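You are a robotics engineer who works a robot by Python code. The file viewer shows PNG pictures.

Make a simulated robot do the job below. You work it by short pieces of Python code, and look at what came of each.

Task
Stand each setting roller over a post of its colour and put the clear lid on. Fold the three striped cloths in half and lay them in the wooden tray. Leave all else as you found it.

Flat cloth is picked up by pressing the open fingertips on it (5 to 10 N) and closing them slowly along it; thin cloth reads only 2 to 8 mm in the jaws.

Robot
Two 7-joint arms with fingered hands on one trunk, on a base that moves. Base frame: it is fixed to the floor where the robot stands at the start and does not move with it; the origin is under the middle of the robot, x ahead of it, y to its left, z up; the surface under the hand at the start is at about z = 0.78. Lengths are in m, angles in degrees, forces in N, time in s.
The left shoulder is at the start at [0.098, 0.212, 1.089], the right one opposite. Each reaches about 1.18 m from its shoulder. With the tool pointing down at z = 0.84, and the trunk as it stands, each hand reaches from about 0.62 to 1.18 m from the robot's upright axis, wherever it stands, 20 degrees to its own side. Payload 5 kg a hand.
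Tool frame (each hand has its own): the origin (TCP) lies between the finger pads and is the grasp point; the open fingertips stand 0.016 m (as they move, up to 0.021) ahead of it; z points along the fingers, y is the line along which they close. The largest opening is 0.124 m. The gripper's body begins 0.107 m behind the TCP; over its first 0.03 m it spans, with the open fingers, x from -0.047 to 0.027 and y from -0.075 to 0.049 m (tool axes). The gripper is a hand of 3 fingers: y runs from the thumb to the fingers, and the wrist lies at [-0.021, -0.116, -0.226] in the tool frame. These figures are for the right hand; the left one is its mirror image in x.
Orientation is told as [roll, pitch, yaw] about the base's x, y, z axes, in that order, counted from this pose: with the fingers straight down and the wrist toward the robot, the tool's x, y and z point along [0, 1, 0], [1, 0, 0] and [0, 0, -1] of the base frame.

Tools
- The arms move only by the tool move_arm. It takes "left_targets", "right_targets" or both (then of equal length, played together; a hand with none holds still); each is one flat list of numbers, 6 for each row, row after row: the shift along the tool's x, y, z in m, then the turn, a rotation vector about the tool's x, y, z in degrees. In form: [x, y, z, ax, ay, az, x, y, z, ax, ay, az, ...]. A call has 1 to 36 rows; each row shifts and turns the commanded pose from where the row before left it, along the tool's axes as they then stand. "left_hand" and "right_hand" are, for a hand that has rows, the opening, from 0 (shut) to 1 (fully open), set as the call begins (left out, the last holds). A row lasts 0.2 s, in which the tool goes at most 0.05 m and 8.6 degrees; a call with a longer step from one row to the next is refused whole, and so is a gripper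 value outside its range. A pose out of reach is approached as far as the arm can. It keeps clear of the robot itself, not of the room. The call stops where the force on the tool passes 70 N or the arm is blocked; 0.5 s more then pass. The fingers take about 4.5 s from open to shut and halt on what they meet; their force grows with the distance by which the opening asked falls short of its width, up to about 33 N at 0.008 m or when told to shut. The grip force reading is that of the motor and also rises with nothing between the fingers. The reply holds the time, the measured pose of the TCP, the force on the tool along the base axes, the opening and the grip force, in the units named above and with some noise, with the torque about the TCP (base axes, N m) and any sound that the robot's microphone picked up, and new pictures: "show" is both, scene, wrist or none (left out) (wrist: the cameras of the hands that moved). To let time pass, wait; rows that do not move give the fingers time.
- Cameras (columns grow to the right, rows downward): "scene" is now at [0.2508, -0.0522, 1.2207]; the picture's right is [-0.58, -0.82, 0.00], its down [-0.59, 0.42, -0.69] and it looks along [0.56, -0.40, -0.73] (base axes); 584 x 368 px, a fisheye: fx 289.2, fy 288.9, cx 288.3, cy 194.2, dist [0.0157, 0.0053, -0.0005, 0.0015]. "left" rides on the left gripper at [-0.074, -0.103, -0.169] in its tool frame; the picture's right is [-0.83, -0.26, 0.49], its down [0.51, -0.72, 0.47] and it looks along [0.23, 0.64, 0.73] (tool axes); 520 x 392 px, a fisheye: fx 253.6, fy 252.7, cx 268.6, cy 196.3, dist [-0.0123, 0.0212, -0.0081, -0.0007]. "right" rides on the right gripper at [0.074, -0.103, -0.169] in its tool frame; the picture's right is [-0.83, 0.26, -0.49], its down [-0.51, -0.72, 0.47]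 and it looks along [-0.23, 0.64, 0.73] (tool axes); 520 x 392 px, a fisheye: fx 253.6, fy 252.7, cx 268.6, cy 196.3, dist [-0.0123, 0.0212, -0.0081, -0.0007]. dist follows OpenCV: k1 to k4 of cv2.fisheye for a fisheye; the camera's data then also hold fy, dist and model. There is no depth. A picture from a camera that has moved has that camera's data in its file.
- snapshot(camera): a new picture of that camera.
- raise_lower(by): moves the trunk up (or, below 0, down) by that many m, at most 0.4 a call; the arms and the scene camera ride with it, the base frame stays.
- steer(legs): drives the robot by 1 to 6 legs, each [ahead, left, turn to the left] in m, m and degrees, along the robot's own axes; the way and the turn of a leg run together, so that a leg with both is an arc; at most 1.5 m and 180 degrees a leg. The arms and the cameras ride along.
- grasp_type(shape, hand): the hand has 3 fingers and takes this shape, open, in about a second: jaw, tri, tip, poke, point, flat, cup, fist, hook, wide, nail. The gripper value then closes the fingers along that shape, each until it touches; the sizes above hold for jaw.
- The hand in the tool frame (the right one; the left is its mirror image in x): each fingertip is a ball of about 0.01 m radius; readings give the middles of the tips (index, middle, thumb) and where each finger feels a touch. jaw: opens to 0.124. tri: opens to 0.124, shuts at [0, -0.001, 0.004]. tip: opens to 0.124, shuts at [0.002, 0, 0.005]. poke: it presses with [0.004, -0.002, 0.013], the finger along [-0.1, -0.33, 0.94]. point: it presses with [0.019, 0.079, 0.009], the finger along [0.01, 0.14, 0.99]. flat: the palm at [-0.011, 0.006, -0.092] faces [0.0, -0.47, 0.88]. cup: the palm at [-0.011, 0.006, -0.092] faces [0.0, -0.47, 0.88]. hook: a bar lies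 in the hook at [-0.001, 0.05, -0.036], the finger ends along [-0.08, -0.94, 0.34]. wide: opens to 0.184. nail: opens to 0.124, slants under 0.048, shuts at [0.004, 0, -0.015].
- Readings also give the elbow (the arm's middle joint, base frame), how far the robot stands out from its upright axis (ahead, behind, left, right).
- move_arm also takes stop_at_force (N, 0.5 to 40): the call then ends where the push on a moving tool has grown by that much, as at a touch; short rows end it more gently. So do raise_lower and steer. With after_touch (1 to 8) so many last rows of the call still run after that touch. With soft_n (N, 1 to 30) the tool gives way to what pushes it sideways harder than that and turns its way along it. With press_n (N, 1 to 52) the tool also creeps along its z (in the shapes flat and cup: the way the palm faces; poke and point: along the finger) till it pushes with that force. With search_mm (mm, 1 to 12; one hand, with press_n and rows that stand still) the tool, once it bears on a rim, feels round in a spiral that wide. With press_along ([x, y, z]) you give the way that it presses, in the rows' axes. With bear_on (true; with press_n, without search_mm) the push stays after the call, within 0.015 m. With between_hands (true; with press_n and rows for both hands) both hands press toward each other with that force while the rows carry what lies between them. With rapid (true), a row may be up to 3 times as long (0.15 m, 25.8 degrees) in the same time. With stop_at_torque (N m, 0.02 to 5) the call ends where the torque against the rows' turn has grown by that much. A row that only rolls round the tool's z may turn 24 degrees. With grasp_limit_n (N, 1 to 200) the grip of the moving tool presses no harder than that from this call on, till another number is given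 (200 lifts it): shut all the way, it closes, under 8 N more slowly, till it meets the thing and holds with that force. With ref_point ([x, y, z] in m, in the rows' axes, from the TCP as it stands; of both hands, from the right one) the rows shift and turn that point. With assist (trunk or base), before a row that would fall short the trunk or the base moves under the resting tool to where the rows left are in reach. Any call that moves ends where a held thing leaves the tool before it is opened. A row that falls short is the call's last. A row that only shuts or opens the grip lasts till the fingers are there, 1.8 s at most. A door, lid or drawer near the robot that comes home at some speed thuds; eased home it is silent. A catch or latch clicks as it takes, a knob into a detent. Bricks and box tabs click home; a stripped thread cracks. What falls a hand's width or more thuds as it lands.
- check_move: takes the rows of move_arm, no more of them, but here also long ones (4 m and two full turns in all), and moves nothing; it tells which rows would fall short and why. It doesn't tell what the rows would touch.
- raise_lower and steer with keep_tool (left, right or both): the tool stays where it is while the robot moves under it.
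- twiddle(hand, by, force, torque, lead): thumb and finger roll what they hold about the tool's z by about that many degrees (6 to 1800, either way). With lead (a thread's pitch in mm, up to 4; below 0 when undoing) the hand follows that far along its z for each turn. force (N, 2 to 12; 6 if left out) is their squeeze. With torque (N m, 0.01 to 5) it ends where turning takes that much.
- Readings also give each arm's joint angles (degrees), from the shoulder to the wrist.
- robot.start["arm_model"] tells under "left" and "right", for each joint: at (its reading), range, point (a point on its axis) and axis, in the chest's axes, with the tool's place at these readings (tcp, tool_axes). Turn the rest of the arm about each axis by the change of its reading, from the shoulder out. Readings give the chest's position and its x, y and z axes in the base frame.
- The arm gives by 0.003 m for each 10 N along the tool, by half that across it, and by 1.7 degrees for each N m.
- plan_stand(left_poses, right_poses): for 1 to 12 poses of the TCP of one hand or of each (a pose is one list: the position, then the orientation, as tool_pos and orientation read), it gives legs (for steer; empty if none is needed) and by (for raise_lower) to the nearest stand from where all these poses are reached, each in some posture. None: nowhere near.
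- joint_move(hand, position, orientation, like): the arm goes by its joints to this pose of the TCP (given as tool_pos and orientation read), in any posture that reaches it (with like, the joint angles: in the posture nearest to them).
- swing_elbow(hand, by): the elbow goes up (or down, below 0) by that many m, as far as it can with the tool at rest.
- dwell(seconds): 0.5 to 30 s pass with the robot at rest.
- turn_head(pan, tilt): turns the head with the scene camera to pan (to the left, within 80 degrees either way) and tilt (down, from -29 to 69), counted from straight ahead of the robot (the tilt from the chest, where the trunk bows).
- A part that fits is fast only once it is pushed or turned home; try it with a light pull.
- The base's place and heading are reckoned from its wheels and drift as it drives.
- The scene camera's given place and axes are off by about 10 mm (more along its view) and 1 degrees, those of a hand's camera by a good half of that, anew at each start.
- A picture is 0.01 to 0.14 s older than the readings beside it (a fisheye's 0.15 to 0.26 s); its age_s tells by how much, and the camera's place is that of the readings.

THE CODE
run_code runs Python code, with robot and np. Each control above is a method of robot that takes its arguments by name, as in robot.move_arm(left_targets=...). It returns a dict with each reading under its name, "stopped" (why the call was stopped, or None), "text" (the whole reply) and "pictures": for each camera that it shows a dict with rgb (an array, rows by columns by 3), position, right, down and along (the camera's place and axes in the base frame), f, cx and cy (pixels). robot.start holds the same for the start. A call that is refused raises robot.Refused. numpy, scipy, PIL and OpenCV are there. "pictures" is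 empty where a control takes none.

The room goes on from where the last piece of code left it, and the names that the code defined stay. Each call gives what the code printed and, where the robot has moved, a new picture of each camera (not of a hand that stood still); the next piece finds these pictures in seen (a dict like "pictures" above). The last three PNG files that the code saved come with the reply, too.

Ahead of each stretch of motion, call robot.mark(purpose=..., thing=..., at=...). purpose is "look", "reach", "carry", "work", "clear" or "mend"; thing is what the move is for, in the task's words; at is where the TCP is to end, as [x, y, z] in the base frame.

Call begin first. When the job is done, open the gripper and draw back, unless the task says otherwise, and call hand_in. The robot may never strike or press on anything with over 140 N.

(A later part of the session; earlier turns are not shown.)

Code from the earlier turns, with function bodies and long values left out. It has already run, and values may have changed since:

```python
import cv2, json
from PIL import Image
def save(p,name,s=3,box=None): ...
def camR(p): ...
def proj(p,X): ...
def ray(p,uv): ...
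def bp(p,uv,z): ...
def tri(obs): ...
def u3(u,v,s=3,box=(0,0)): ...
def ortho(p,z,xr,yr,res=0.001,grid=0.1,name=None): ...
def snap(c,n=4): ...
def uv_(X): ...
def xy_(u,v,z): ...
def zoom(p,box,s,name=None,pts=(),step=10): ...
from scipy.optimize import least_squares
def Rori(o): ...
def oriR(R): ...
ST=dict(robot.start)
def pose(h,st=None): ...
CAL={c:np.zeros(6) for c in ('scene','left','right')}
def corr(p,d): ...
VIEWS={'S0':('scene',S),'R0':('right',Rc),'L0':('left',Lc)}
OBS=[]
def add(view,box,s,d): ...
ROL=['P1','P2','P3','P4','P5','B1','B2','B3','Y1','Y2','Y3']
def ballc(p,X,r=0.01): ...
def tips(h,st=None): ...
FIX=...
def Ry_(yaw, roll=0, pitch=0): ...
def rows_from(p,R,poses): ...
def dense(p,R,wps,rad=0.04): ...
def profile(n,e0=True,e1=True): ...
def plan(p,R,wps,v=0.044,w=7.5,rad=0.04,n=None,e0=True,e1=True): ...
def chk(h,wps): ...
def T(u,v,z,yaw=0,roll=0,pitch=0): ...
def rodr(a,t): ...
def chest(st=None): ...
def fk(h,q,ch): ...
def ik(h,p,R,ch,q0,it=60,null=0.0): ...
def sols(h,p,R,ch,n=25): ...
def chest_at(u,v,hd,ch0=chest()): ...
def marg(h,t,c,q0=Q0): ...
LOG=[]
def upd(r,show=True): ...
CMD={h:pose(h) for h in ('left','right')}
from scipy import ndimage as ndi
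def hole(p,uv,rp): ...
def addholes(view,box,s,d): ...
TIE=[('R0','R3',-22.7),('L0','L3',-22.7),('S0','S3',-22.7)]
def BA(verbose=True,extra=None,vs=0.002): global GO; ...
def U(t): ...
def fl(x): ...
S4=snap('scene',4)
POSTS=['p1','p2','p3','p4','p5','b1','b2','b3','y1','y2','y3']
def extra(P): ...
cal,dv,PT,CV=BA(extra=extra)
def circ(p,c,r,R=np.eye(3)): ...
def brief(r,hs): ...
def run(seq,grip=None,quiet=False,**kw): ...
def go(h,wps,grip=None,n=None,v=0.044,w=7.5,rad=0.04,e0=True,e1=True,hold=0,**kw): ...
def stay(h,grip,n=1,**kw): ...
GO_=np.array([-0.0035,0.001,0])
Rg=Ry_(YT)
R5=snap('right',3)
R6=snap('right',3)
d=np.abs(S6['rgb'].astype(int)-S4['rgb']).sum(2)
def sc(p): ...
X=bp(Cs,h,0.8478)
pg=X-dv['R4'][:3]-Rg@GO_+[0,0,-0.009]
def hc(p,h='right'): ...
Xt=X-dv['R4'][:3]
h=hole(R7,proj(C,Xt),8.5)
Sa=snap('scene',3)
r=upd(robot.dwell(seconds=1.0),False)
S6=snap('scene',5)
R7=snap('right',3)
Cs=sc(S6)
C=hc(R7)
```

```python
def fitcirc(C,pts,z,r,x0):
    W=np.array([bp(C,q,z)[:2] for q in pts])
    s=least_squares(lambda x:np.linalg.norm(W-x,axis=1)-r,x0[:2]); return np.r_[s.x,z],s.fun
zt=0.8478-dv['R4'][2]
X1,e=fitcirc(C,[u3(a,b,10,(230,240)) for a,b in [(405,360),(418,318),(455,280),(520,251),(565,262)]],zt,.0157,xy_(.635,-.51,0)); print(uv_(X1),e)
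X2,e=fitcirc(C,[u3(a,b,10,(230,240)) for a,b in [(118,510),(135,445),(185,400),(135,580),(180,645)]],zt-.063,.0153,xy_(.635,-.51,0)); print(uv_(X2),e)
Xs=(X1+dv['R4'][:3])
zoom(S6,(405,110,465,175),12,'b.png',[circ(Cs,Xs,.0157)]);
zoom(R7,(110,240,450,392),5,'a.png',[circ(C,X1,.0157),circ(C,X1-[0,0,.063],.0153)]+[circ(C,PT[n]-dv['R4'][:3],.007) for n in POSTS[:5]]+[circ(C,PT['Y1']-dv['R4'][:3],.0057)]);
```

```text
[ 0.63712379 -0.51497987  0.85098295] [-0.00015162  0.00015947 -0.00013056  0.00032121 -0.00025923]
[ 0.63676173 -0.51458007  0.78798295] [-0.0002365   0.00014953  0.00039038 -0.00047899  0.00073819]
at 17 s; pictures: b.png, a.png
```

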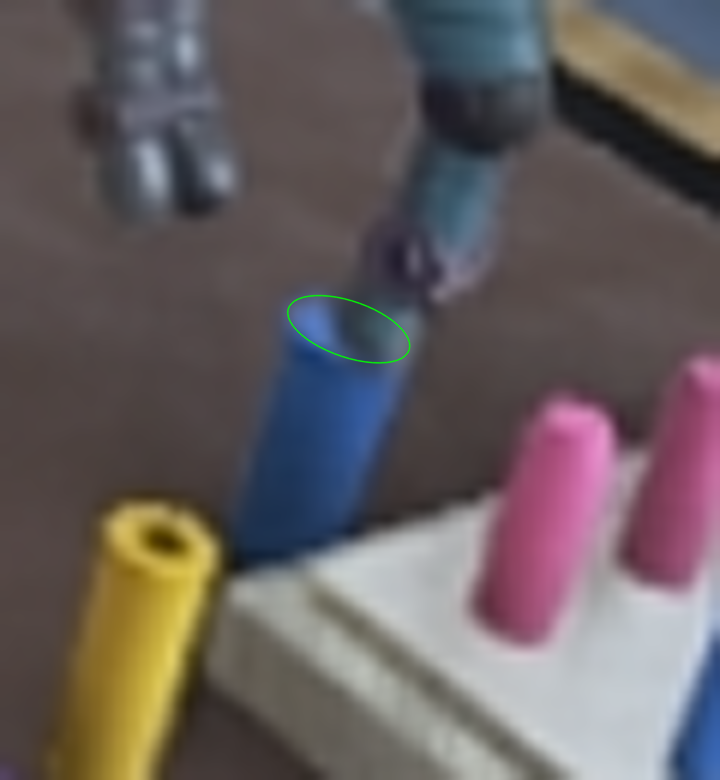

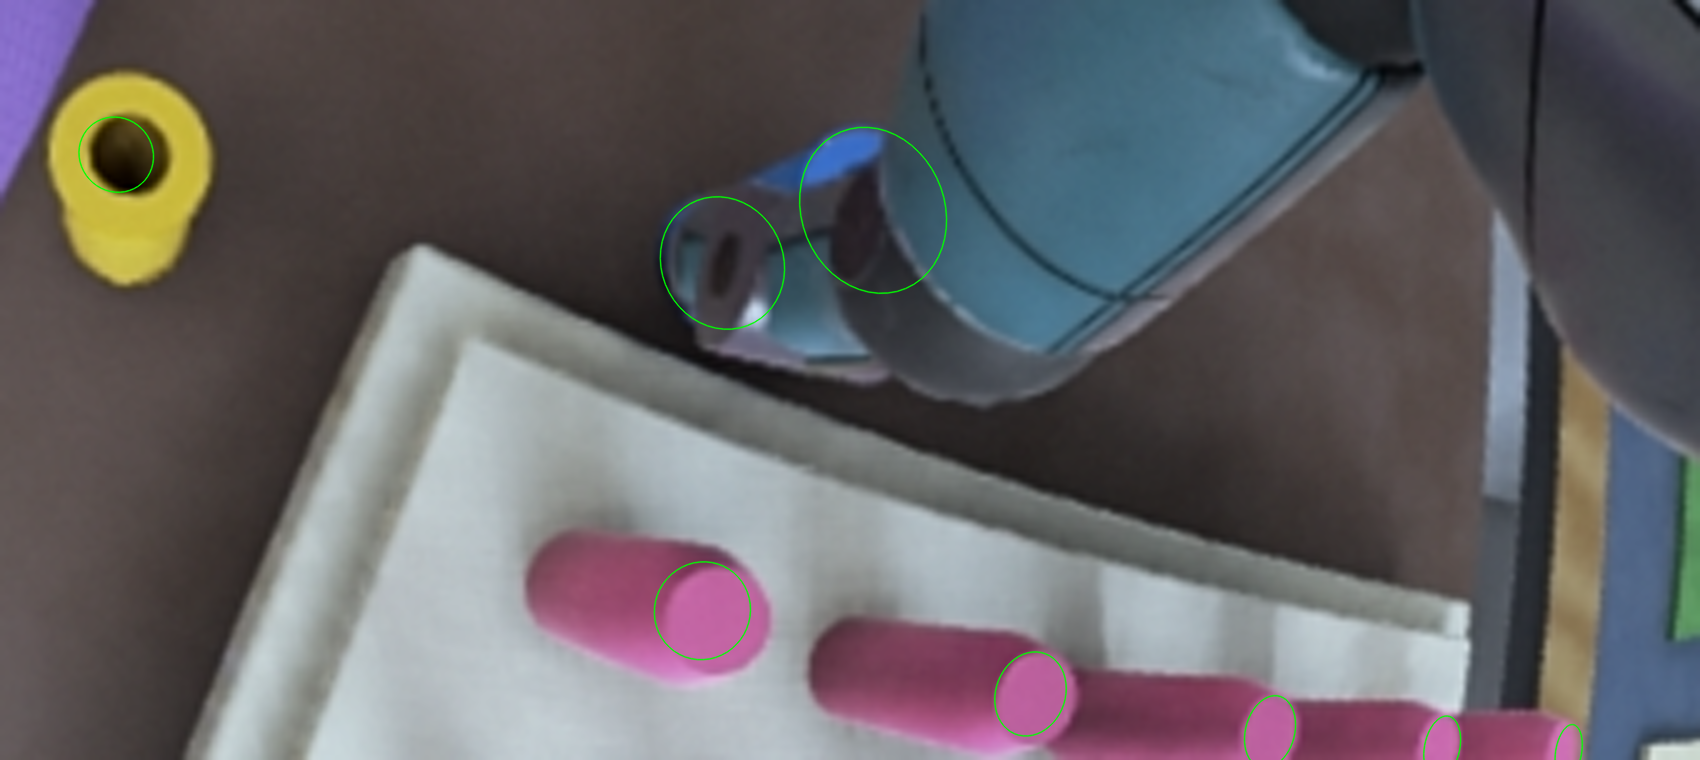

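```python
add('R7',(110,240),5,dict(p1=(709,616),p2=(1032,696),p3=(1270,732))); VIEWS['R7']=('right',R7); addholes('R7',(110,240),5,dict(Y1=(128,155)))
addholes('R7',(0,0),1,dict(P1=(49,29),P2=(95,10))) if False else None
add('R7',(0,0),1,dict(pTR=(160,186.5)))
OBS.pop()
TIE.append(('R4','R7',0,.001))
RO={'P':.0188,'B':.0157,'Y':.013}; HR={'P':.0115,'B':.0082,'Y':.0058}
def findtop(n,Xt,h='right',nn=3):
    p=snap(h,nn); C=hc(p,h); uv=proj(C,Xt); rp=HR[n[0]]*C['f']/np.linalg.norm(Xt-C['position'])
    q=hole(p,uv,rp)
    return p,C,q,(None if q is None else bp(C,q,Xt[2]))
pg=X1-Rg@GO_+[0,0,-0.009]
robot.mark(purpose='reach',thing='blue setting roller (at its new place)',at=fl(pg))
r=go('right',[(pg+[0,0,.033],Rg)],n=3,grip=0.37)
R8,C,q,Xn=findtop('B',X1); print(q,None if Xn is None else uv_(Xn-X1+0).round(4))
zoom(R8,(180,170,340,330),6,'a.png',[circ(C,X1,.0157),circ(C,X1,.0082),circ(C,X1-[0,0,.063],.0153)]);
if Xn is not None and np.linalg.norm(Xn-X1)<.003:
    pg=Xn-Rg@GO_+[0,0,-0.009]
    r=go('right',[(pg,Rg)],n=4)
    r=stay('right',0.0,grasp_limit_n=8)
    print(ST['right_fingertips'])
    R9=snap('right',3); C=hc(R9)
    zoom(R9,(180,170,340,330),6,'b.png',[circ(C,Xn,.0157),circ(C,Xn,.0082),circ(C,Xn-[0,0,.063],.0153)]);
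```

```text
t=18.4 stopped=None
 right uvz=[ 0.6358 -0.5111  0.8754] ori=[ 0.2  0.2 -0.1] F=[0.2, 0.1, 0.2] w=0.0460 gf=0.1 q=[ 85  86 -45  89  86 -58   2] cmd-meas=[ 0.1 -0.5 -0.4]
  | right joints allow a turn about the tool's z of: [180.0, -100.0]
[262.06173418 258.74346367] [-0.0012 -0.0001  0.    ]
t=19.8 stopped=None
 right uvz=[ 0.6347 -0.5104  0.8428] ori=[ 0.2  0.3 -0.1] F=[0.3, 0.2, 0.3] w=0.0473 gf=0.1 q=[ 83  86 -46  89  86 -54   3] cmd-meas=[-0.3 -1.2 -0.8]
  | right joints allow a turn about the tool's z of: [180.0, -150.0]
t=21.6 stopped=None
 right uvz=[ 0.6348 -0.5104  0.8423] ori=[ 0.2  0.3 -0.1] F=[0.0, 0.2, 0.2] w=0.0260 gf=5.6 q=[ 83  86 -46  89  86 -54   3] cmd-meas=[-0.4 -1.1 -0.3]
  | left_mean force: [-0.09, -0.19, 0.02]
  | right_mean force: [0.14, 0.12, 0.28]
  | right_touch: [[0.0048, 0.013, 0.0052], [-0.0106, 0.0135, 0.0033], [0.0011, -0.014, 0.0035]]
  | right joints allow a turn about the tool's z of: [180.0, -150.0]
[[0.0083, 0.02, 0.0043], [-0.0156, 0.0205, 0.0042], [0.0002, -0.0231, 0.0036]]
at 22 s; pictures: scene, right, a.png, b.png
```

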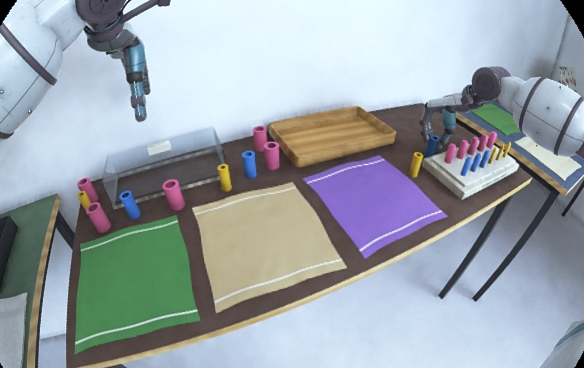

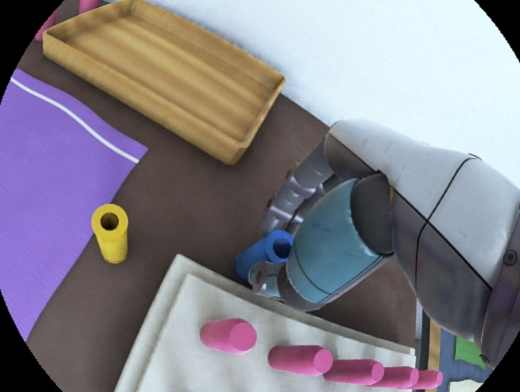

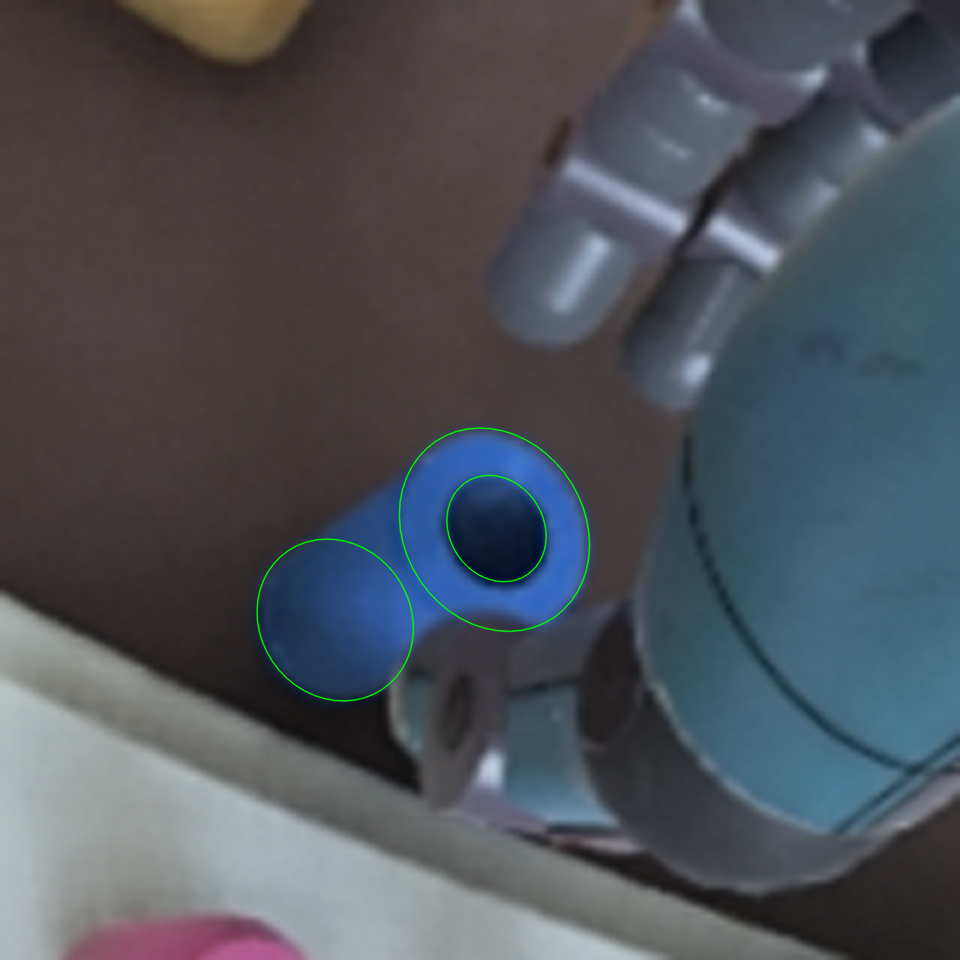

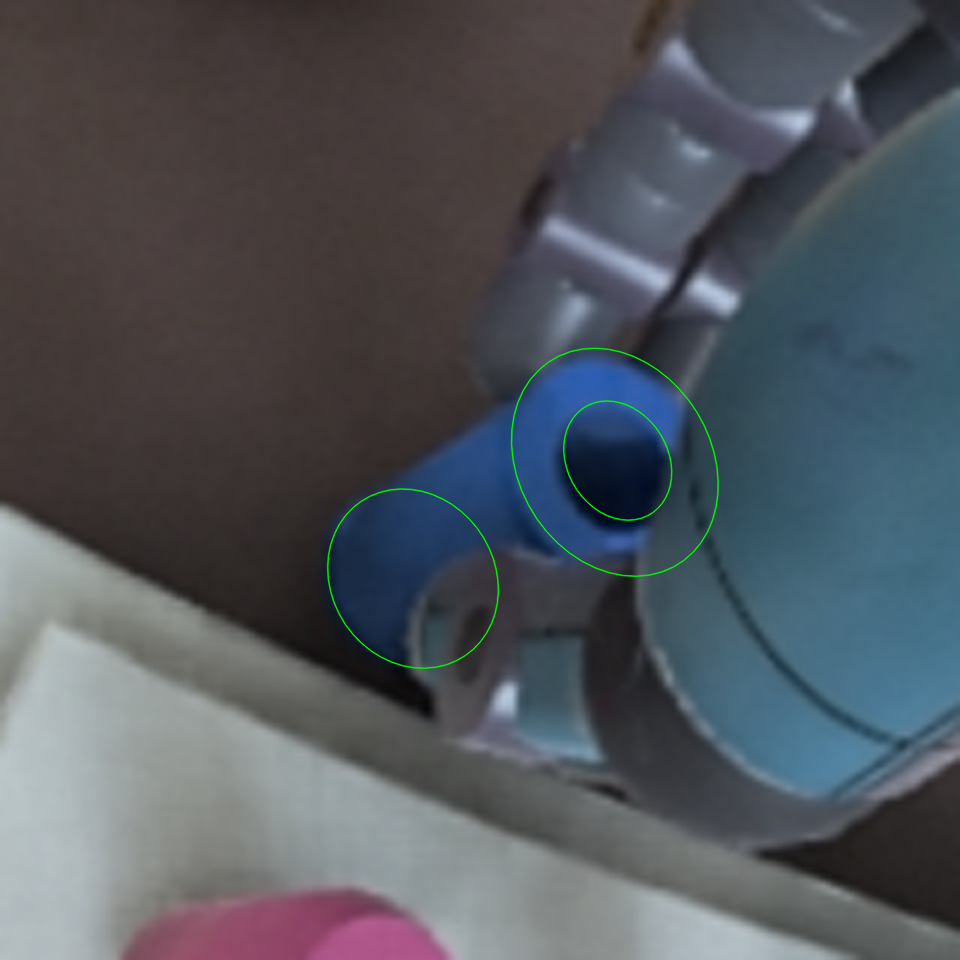

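```python
def tipcentre(h='right'):
    t=np.array(ST[h+'_fingertips'])[:,:2]; A=2*(t[1:]-t[0]); b=(t[1:]**2).sum(1)-(t[0]**2).sum(); c=np.linalg.solve(A,b); return c,np.linalg.norm(t[0]-c)
print(tipcentre())
DV=dv['R4'][:3].copy()
HB=np.array([-0.004,0.0003,0.054])  # roller foot in tool frame
def over(n,gap,R=Rg): return PT[n]-DV+[0,0,gap]-R@HB
p0=CMD['right'][0]; ph=over('b3',.014); zc=ph[2]+.012
robot.mark(purpose='carry',thing='blue setting roller to a blue post',at=fl(over('b3',-.05)))
r=go('right',[(np.r_[p0[:2],zc],Rg,.025),(np.r_[ph[:2],zc],Rg,.02),(ph,Rg)],v=.036)
PR={'p':(.0067,.0103),'b':(.0042,.0070),'y':(.0022,.0046)}
def postov(C,names,d=None):
    d=DV if d is None else d; o=[]
    for n in names: o+=[circ(C,PT[n]-d,PR[n[0]][0]),circ(C,PT[n]-d-[0,0,.052],PR[n[0]][1])]
    return o
def heldov(C,k):
    p,R=pose('right'); return [circ(C,p+R@HB,RO[k]-.0004,R),circ(C,p+R@(HB-[0,0,.063]),HR[k],R)]
R10=snap('right',4); C=hc(R10)
zoom(R10,(120,160,400,380),6,'a.png',postov(C,POSTS)+heldov(C,'B'));
zoom(R10,(120,160,400,380),6,'b.png');
```

```text
(array([-4.07334210e-03,  1.42475874e-05]), np.float64(0.023505954442217005))
t=24.1 stopped=None
 right uvz=[ 0.493  -0.5792  0.9502] ori=[ 0.2  0.2 -0.1] F=[0.3, -0.2, 0.0] w=0.0235 gf=6.0 q=[ 90 106 -54  95 106 -54 -10] cmd-meas=[-0.  -0.3 -1. ]
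  | right_touch: [[0.0045, 0.0116, 0.006], [-0.0104, 0.0129, 0.0054], [-0.0005, -0.0152, 0.0024]]
  | right joints allow a turn about the tool's z of: [100.0, -90.0]
at 24 s; pictures: scene, right, a.png, b.png
```

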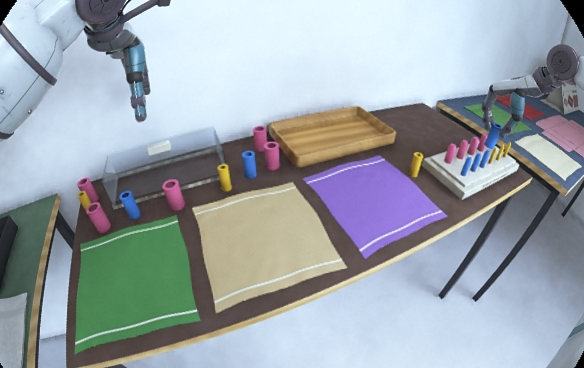

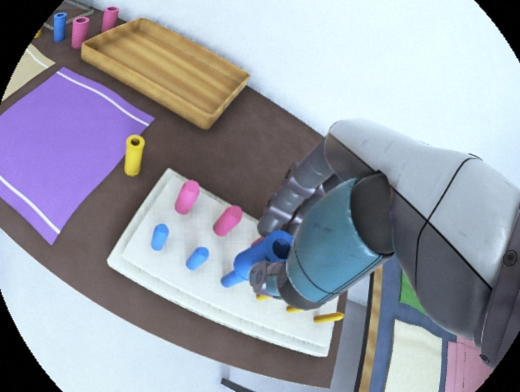

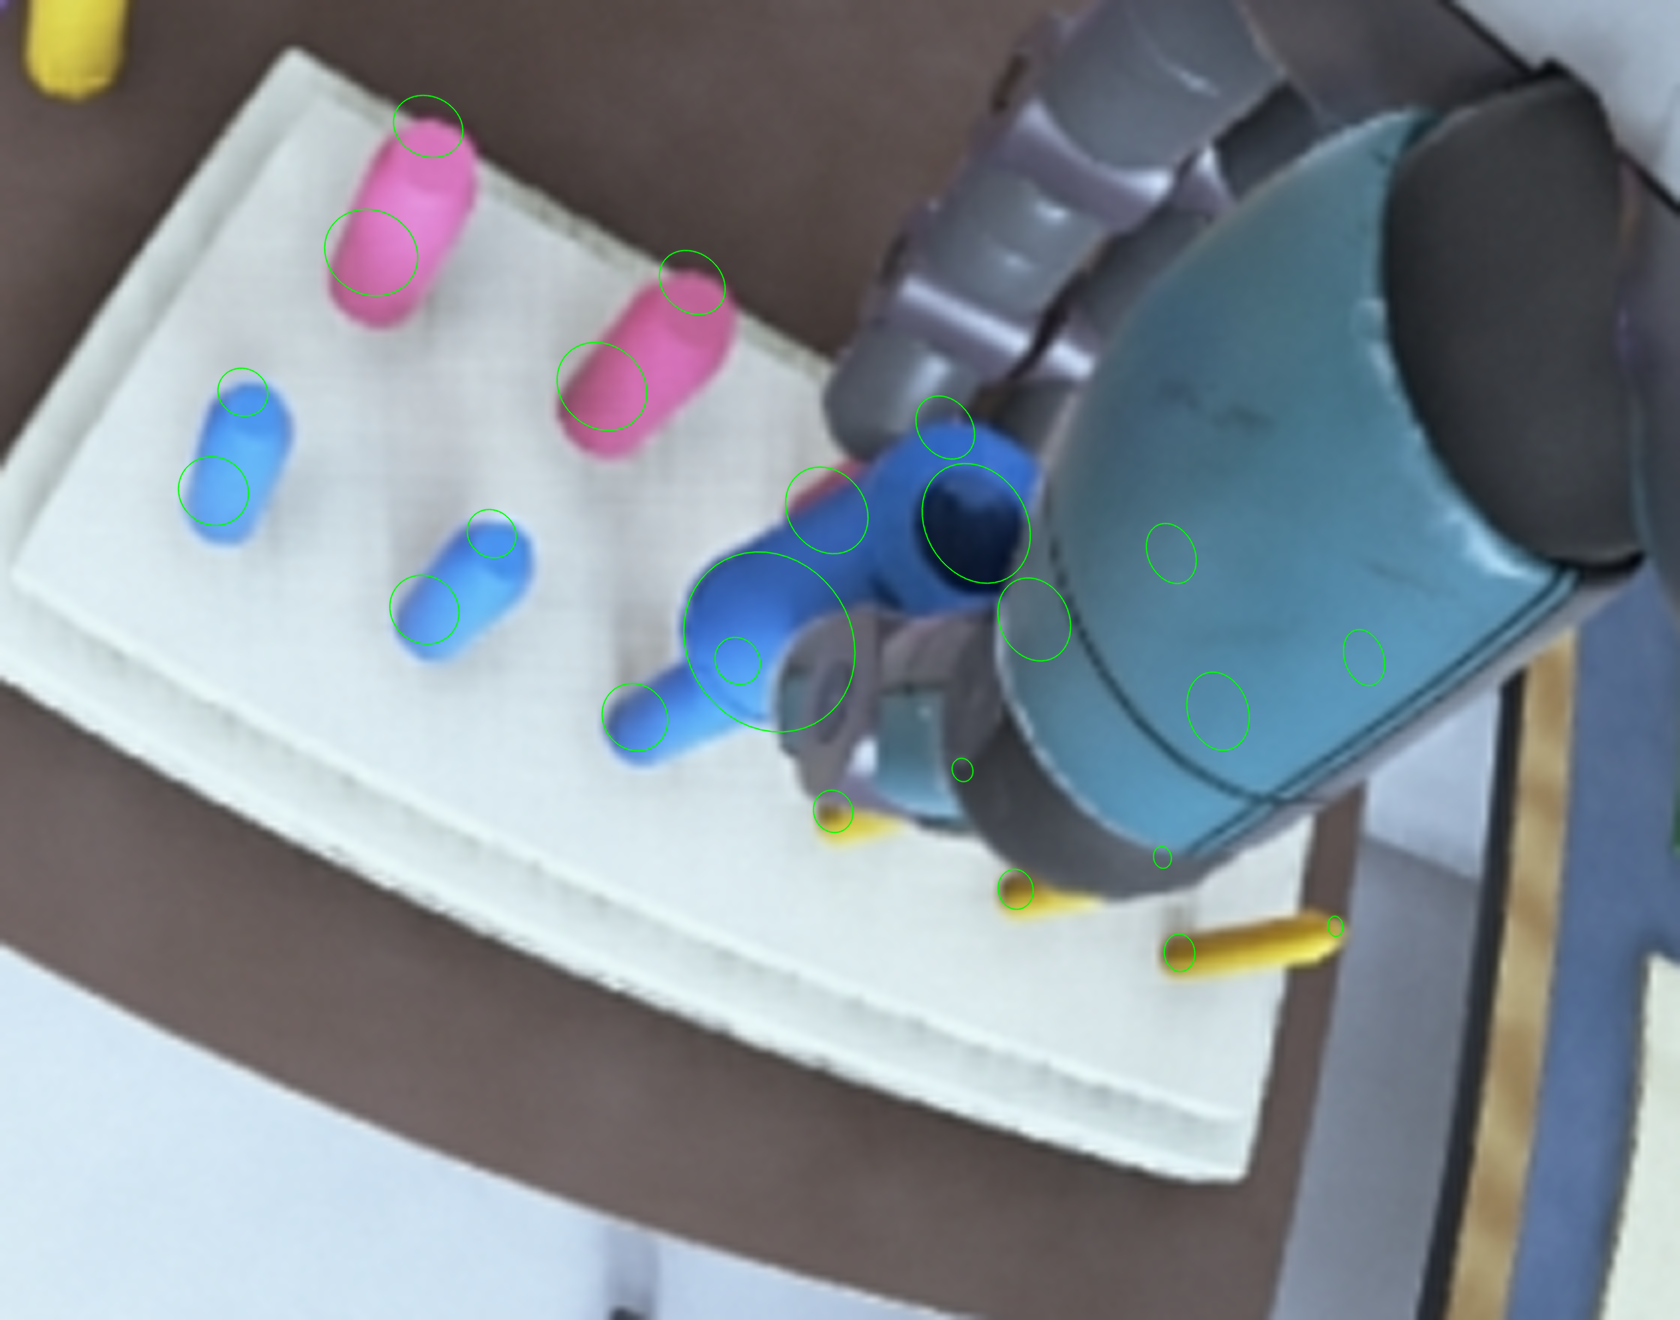

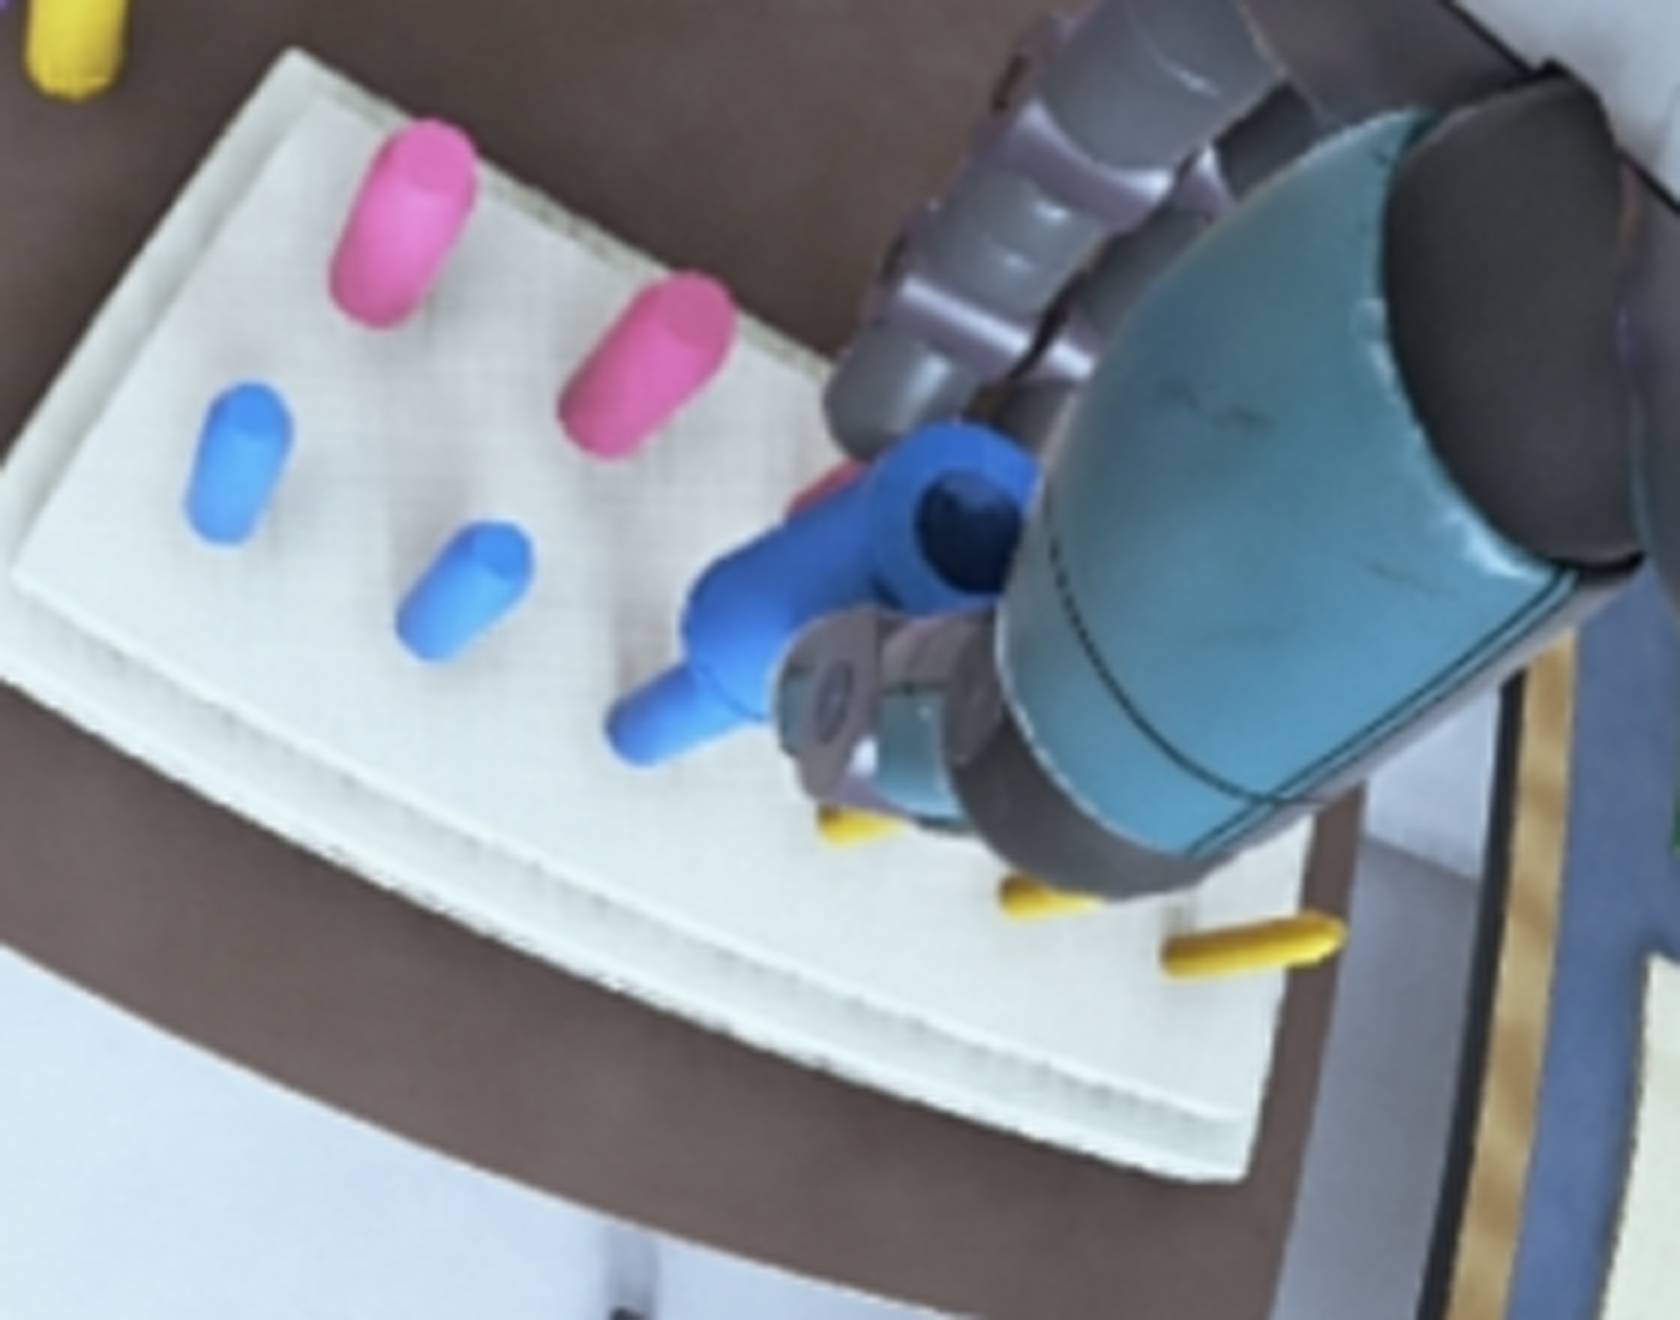

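```python
VIEWS.update(R10=('right',R10),R9=('right',R9),R5=('right',R5))
add('R10',(120,160),6,dict(p1=(432,155),p2=(692,305),b1=(249,410),b2=(499,549),y3=(1337,932),p1f=(377,283),p2f=(606,414),b1f=(222,510),b2f=(431,625),b3f=(640,731),y2f=(1019,895),y3f=(1179,956),dFL=(322,92),dNL=(12,577),dNR=(1243,1118)))
add('R7',(110,240),5,dict(dFL=(466,338)))
add('S0',(430,130),10,dict(dFL=(415,468),dNL=(738,880),dNR=(1362,637)))
add('R3',(310,250),10,dict(y1f=(397,605),y2f=(565,673),y3f=(717,725)))
addholes('R10',(0,0),1,dict(Y1=(135,141),P1=(81,20),B2=(61,15)))
addholes('R9',(0,0),1,dict(Y1=(110,221)))
addholes('R5',(0,0),1,dict(Y1=(203,335),P1=(61,47),P2=(110,25)))
TIE+= [('R7','R9',0,.0005),('R4','R5',0,.0005),('R7','R10',0,.0015)]
for n in POSTS: PT[n+'f']=PT[n]-[0,0,.053]
PT.update(dFL=xy_(.59,-.452,.825),dNL=xy_(.458,-.452,.825),dNR=xy_(.458,-.757,.825))
ex0=extra
def extra2(P):
    r=ex0(P); fs=[n for n in POSTS if n+'f' in P]
    for n in fs: r+=list((P[n+'f']-P[n])[:2]/.0002)
    zs=np.array([P[n+'f'][2] for n in fs]+[P[n][2] for n in('dFL','dNL','dNR')]); r+=list((zs-zs.mean())/.0003)
    return r
a=zoom(R10,(40,0,200,180),6,pts=[uv for v,n,uv in OBS if v=='R10']); b=zoom(R9,(160,240,460,392),5,pts=[circ(hc(R9),PT[n]-DV,.0067) for n in POSTS[:5]])
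Image.fromarray(a).save('a.png'); Image.fromarray(b).save('b.png')
cal,dv,P_,CV=BA(extra=extra2); CAL.update(cal); PT.update(P_)
for n in ['Y1','dFL','dNL','dNR','p1f']+POSTS: print(n,uv_(PT[n]).round(4))
```

```text
manual R10 B2 None [61. 15.]
manual R5 P2 [109.31329872  23.38105698] [110.  25.]
scene [-2.7 -2.5 -2.2] [ 0.5  -0.54  0.46]
left [-2.4 -3.7  6.2] [ 0.62  0.48 -0.81]
right [ 4.6 -0.3  9. ] [-0.26 -0.64 -0.28]
S0 [0.3 0.1 0.3] [ 0.05 -0.04  0.03] rms 0.36 worst p1 [0.8 1. ]
R0 [-0.6 -2.2  0.1] [-0.11  0.1   0.05] rms 0.17 worst pTL [ 0.  -0.4]
L0 [0.8 0.5 2.1] [ 0.    0.03 -0.04] rms 0.09 worst P5 [0.2 0.1]
S3 [ 0.4 -0.1 -0. ] [-0.02  0.01 -0.  ] rms 0.24 worst B1old [0.8 0.2]
R3 [-1.5 -1.7  0.1] [-0.13  0.07  0.04] rms 0.35 worst y2 [1.1 0.1]
L3 [ 1.  -0.1  2.1] [ 0.04  0.04 -0.07] rms 0.11 worst gTR [-0.1 -0.2]
R4 [ 0.   0.6 -2. ] [ 0.02 -0.02  0.02] rms 0.16 worst pTR [0.1 0.4]
R7 [ 0.   0.6 -1.1] [ 0.05 -0.09 -0.07] rms 0.2 worst Y1 [-0.4  0.2]
R10 [ 0.5 -0.   0.7] [-0.05  0.   -0.04] rms 0.31 worst p2 [0.7 0.3]
R9 [-0.1  1.1 -1. ] [ 0.04 -0.1  -0.06] rms 0.08 worst Y1 [-0.1  0. ]
R5 [-0.4  1.  -1.6] [ 0.06 -0.06  0.01] rms 0.51 worst P2 [-0.4 -1.1]
ztop,zflat [0.8474 0.786 ] drift [-0.0015 -0.0001  0.0025]
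Y1 [ 0.5864 -0.3964  0.8472]
dFL [ 0.5911 -0.4606  0.8204]
dNL [ 0.4591 -0.4625  0.8202]
dNR [ 0.4617 -0.7632  0.8205]
p1f [ 0.5569 -0.4952  0.8204]
p1 [ 0.557  -0.495   0.8747]
p2 [ 0.5575 -0.5532  0.8749]
p3 [ 0.5582 -0.6114  0.875 ]
p4 [ 0.5588 -0.6696  0.8746]
p5 [ 0.5594 -0.7278  0.8747]
b1 [ 0.4936 -0.4914  0.8749]
b2 [ 0.4942 -0.5397  0.8748]
b3 [ 0.4947 -0.588   0.8749]
y1 [ 0.4951 -0.6363  0.8741]
y2 [ 0.4956 -0.6846  0.8742]
y3 [ 0.4961 -0.7329  0.8746]
at 24 s; pictures: a.png, b.png
```

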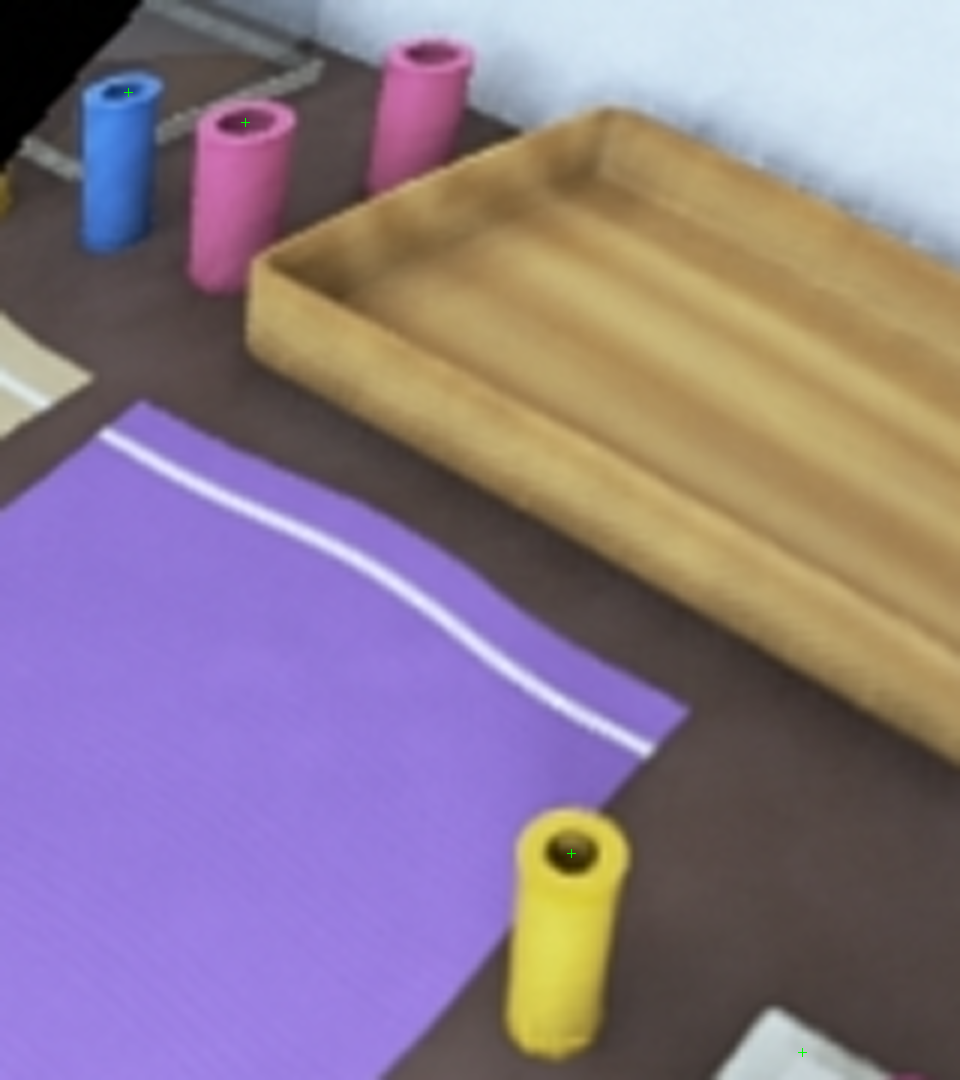

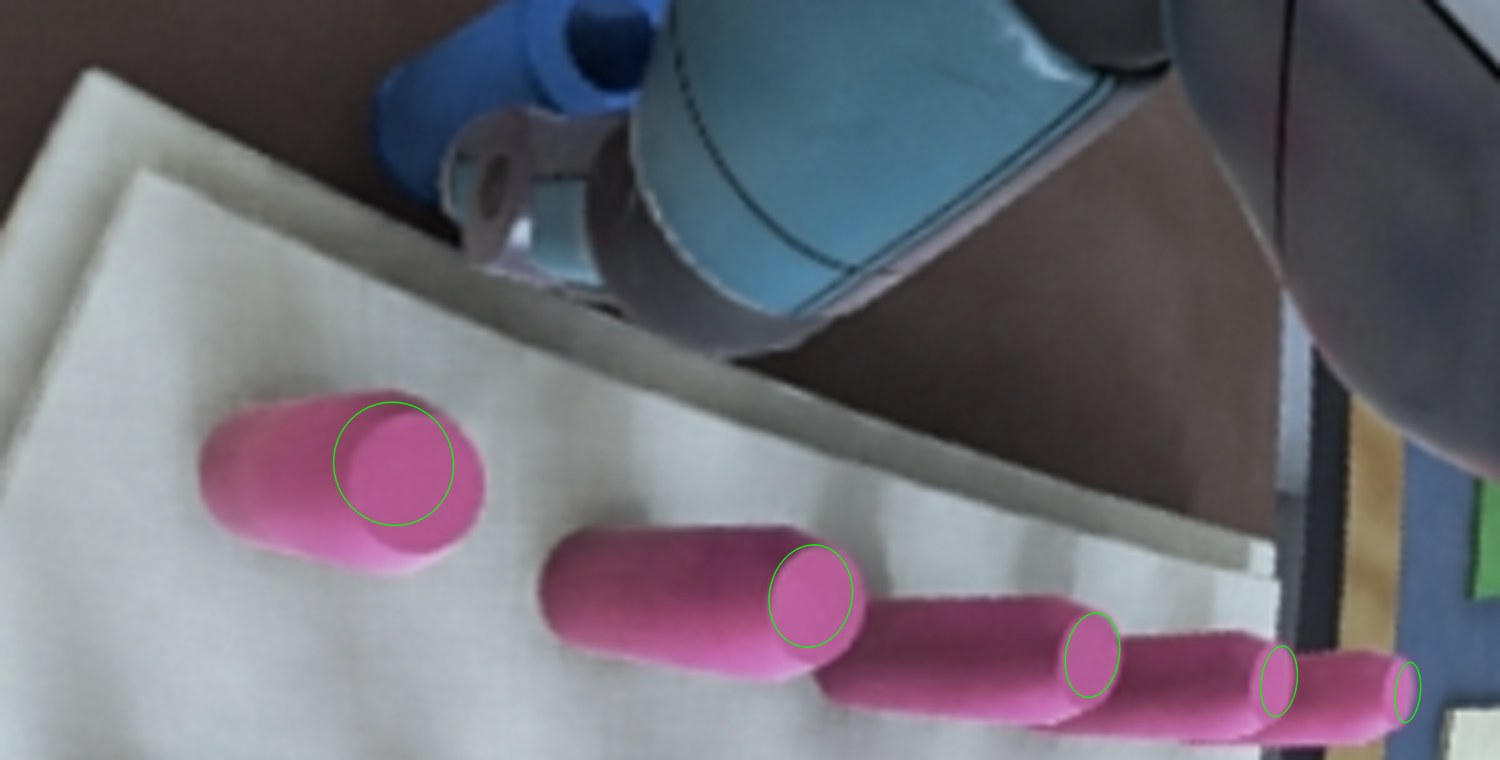

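```python
from scipy.spatial import ConvexHull
def cness(rgb,k):
    f=rgb.astype(np.float32); R,G,B=f[...,0],f[...,1],f[...,2]
    return {'p':R-G,'b':B-R,'y':(R+G)/2-B}[k.lower()]
def samp(m,uv): return ndi.map_coordinates(m,[uv[...,1],uv[...,0]],order=1,mode='nearest')
def silh(C,base,R,prof,step=1.5):
    # prof: list of (r,h); returns samples (ring i, ring j, t, angle_i, angle_j), uv, normals
    A=np.linspace(0,2*np.pi,72,endpoint=False); ids=[(i,a) for i in range(len(prof)) for a in A]
    X=np.array([base+R@[prof[i][0]*np.cos(a),prof[i][0]*np.sin(a),prof[i][1]] for i,a in ids]); uv=proj(C,X)
    hv=ConvexHull(uv).vertices; out=[]; acc=0
    for a,b in zip(hv,np.roll(hv,-1)):
        d=uv[b]-uv[a]; l=np.linalg.norm(d); nrm=np.array([d[1],-d[0]])/l
        while acc<l: out.append((ids[a][0],ids[b][0],acc/l,ids[a][1],ids[b][1],nrm[0],nrm[1])); acc+=step
        acc-=l
    return np.array(out)
def silX(s,base,R,prof):
    pr=np.array(prof); i=s[:,0].astype(int); j=s[:,1].astype(int); t=s[:,2:3]
    a=np.c_[pr[i,0]*np.cos(s[:,3]),pr[i,0]*np.sin(s[:,3]),pr[i,1]]; b=np.c_[pr[j,0]*np.cos(s[:,4]),pr[j,0]*np.sin(s[:,4]),pr[j,1]]
    return base+((1-t)*a+t*b)@R.T
HANDPOLY=np.array([(232,300),(243,262),(228,262),(232,245),(255,232),(255,205),(275,175),(330,115),(519,140),(519,391),(470,360),(425,335),(388,275),(325,312),(300,314),(262,300)],np.int32)
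HANDOPEN=np.array([(225,350),(228,320),(270,280),(270,170),(330,115),(519,140),(519,391),(470,360),(425,335),(392,272),(320,322),(285,345),(255,355)],np.int32)
def mk(poly):
    m=np.zeros((392,520),np.uint8); cv2.fillPoly(m,[poly],1); return m
HM=mk(HANDPOLY); HO=mk(HANDOPEN)
def edges(p,C,base,R,prof,k,mask=None,rng_=3.5,minc=35):
    s=silh(C,base,R,prof); uv=proj(C,silX(s,base,R,prof)); n=s[:,5:7]; m=cness(p['rgb'],k)
    ts=np.arange(-rng_-2,rng_+2.01,.25); Q=uv[:,None]+ts[None,:,None]*n[:,None]; V=samp(m,Q)
    H,W=m.shape; ok=(Q[...,0].min(1)>0)&(Q[...,0].max(1)<W-1)&(Q[...,1].min(1)>0)&(Q[...,1].max(1)<H-1)
    if mask is not None: ok&=samp(mask.astype(np.float32),uv+n)<.01
    keep=[];E=[]
    for i in np.where(ok)[0]:
        v=V[i]; g=v[:-8]-v[8:]; j=np.argmax(g[4:-4])+8
        hi=v[max(j-8,0):j-2].max(); lo=v[j+6:j+10].mean()
        if hi-lo<minc or lo>.45*hi: continue
        mid=(hi+lo)/2; w=np.where((v[j-5:j+5]>=mid)&(v[j-4:j+6]<mid))[0]
        if len(w)!=1: continue
        a=j-5+w[0]; t=ts[a]+.25*(v[a]-mid)/(v[a]-v[a+1]); keep.append(i); E.append(uv[i]+t*n[i])
    return s[keep],np.array(E).reshape(-1,2)
# array parameters: u,v,ztop,yaw,pitchP,pitchF,rowdist,H, rp,rb,ry, tp,tb,ty, cone
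AP=np.array([.5264,-.6118,.8747,.0105,.0582,.0483,.0635,.0543,.0103,.007,.0046,.0072,.0045,.0024,.009])
def postpos(a,n):
    i=POSTS.index(n); du,dw=(a[6]/2,(2-i)*a[4]) if i<5 else (-a[6]/2,(7.5-i)*a[5])
    return xy_(a[0]+np.cos(a[3])*du-np.sin(a[3])*dw,a[1]+np.sin(a[3])*du+np.cos(a[3])*dw,a[2])
def postprof(a,k):
    i='pby'.index(k); return [(a[8+i],-a[7]),(a[8+i],-a[14]),(a[11+i],0)]
I3=np.eye(3)
def vcam(v,d,cal_=None):
    q=corr(VIEWS[v][1],(CAL[VIEWS[v][0]] if cal_ is None else cal_)+np.r_[0,0,0,d[3:]]); q['position']=q['position']+d[:3]; return q
PV={'R3':HO,'R4':HO,'R7':HM,'R9':HM,'R10':HM}
D={v:dv[v].copy() for v in PV}; calr=CAL['right'].copy()
pobs={v:[(n,uv) for w,n,uv in OBS if w==v and n in('Y1','P1','P2','P3','B2','Y2','B1old','pTR','pTL')] for v in PV}
for it in range(4):
    ED={}
    for v in PV:
        C=vcam(v,D[v],calr)
        for n in POSTS:
            X=postpos(AP,n); uv=proj(C,X)
            if not(0<uv[0]<520 and 0<uv[1]<420): continue
            s,E=edges(VIEWS[v][1],C,X,I3,postprof(AP,n[0]),n[0],PV[v],rng_=2.5)
            if len(s)>5: ED[v,n]=(s,E)
    def f(x):
        a=x[:15]; c=x[15:21]; y1=x[21:24]; d={v:x[24+6*i:30+6*i] for i,v in enumerate(PV)}; Cc={v:vcam(v,d[v],c) for v in PV}; r=[]
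        for (v,n),(s,E) in ED.items(): r.append(((proj(Cc[v],silX(s,postpos(a,n),I3,postprof(a,n[0])))-E)*s[:,5:7]).sum(1)/.6)
        for v in PV:
            for n,uv in pobs[v]: r.append((proj(Cc[v],y1 if n=='Y1' else PT[n])-uv)/(.25 if n=='Y1' else .6))
            r.append(d[v]/np.r_[.002,.002,.002,.002,.002,.002])
        for a_,b_,sg in (('R7','R9',.0004),('R4','R7',.0008),('R7','R10',.001)): r.append((d[a_]-d[b_])/np.r_[sg,sg,sg,2*sg,2*sg,2*sg])
        r.append((c-CAL['right'])/np.r_[.002,.002,.002,.004,.004,.004]); r.append((y1-PT['Y1'])/.002)
        for v,X,uv,sg,w in FIX[:2]: r.append((proj(corr(VIEWS[v][1],c),X)-uv)/sg)
        return np.concatenate(r)
    s_=least_squares(f,np.r_[AP,calr,PT['Y1'],np.concatenate([D[v] for v in PV])],loss='soft_l1',x_scale=.01,max_nfev=15)
    AP=s_.x[:15]; calr=s_.x[15:21]; D={v:s_.x[24+6*i:30+6*i] for i,v in enumerate(PV)}
    print(it,len(s_.fun),np.median(np.abs(s_.fun)).round(2),AP.round(4))
print(calr[:3].round(4),np.degrees(calr[3:]).round(2),uv_(s_.x[21:24]))
for v in PV: print(v,(uv_(D[v][:3])*1000).round(1),np.degrees(D[v][3:]).round(2))
def postsil(C,names,a=None,d=np.zeros(3)):
    a=AP if a is None else a; o=[]
    for n in names:
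        X=postpos(a,n)-d; pr=postprof(a,n[0]); s=silh(C,X,I3,pr,.7); o+=[proj(C,silX(s,X,I3,pr)),circ(C,X,pr[2][0])]
    return o
zoom(R10,(140,170,360,340),6,'a.png',postsil(vcam('R10',D['R10'],calr),POSTS));
zoom(R9,(180,300,460,392),5,'b.png',postsil(vcam('R9',D['R9'],calr),POSTS[:5]));
```

```text
0 1205 0.19 [ 0.5253 -0.6114  0.875   0.0057  0.0577  0.0477  0.0622  0.0532  0.0108
  0.0074  0.0049  0.0081  0.005   0.0024  0.009 ]
1 1203 0.19 [ 0.5252 -0.6114  0.8752  0.0056  0.0577  0.0478  0.0622  0.0533  0.0108
  0.0074  0.0049  0.0082  0.0051  0.0024  0.0091]
2 1206 0.2 [ 0.5252 -0.6114  0.8752  0.0056  0.0577  0.0478  0.0622  0.0533  0.0108
  0.0074  0.0049  0.0082  0.0051  0.0025  0.0091]
3 1199 0.19 [ 0.5252 -0.6114  0.8752  0.0056  0.0577  0.0478  0.0622  0.0533  0.0108
  0.0074  0.0049  0.0082  0.0051  0.0025  0.0091]
[ 0.0042 -0.0005  0.0093] [-0.31 -0.59 -0.26] [ 0.58616254 -0.39657529  0.84689169]
R3 [-1.1 -2.8 -0.1] [0.   0.02 0.01]
R4 [-0.4  0.6 -1. ] [-0.   -0.01 -0.03]
R7 [-1.   0.8 -0.9] [-0.04 -0.    0.01]
R9 [-1.   0.9 -0.9] [-0.04 -0.02 -0.02]
R10 [ 0.2 -0.1 -0.3] [0.02 0.01 0.03]
at 24 s; pictures: a.png, b.png
```

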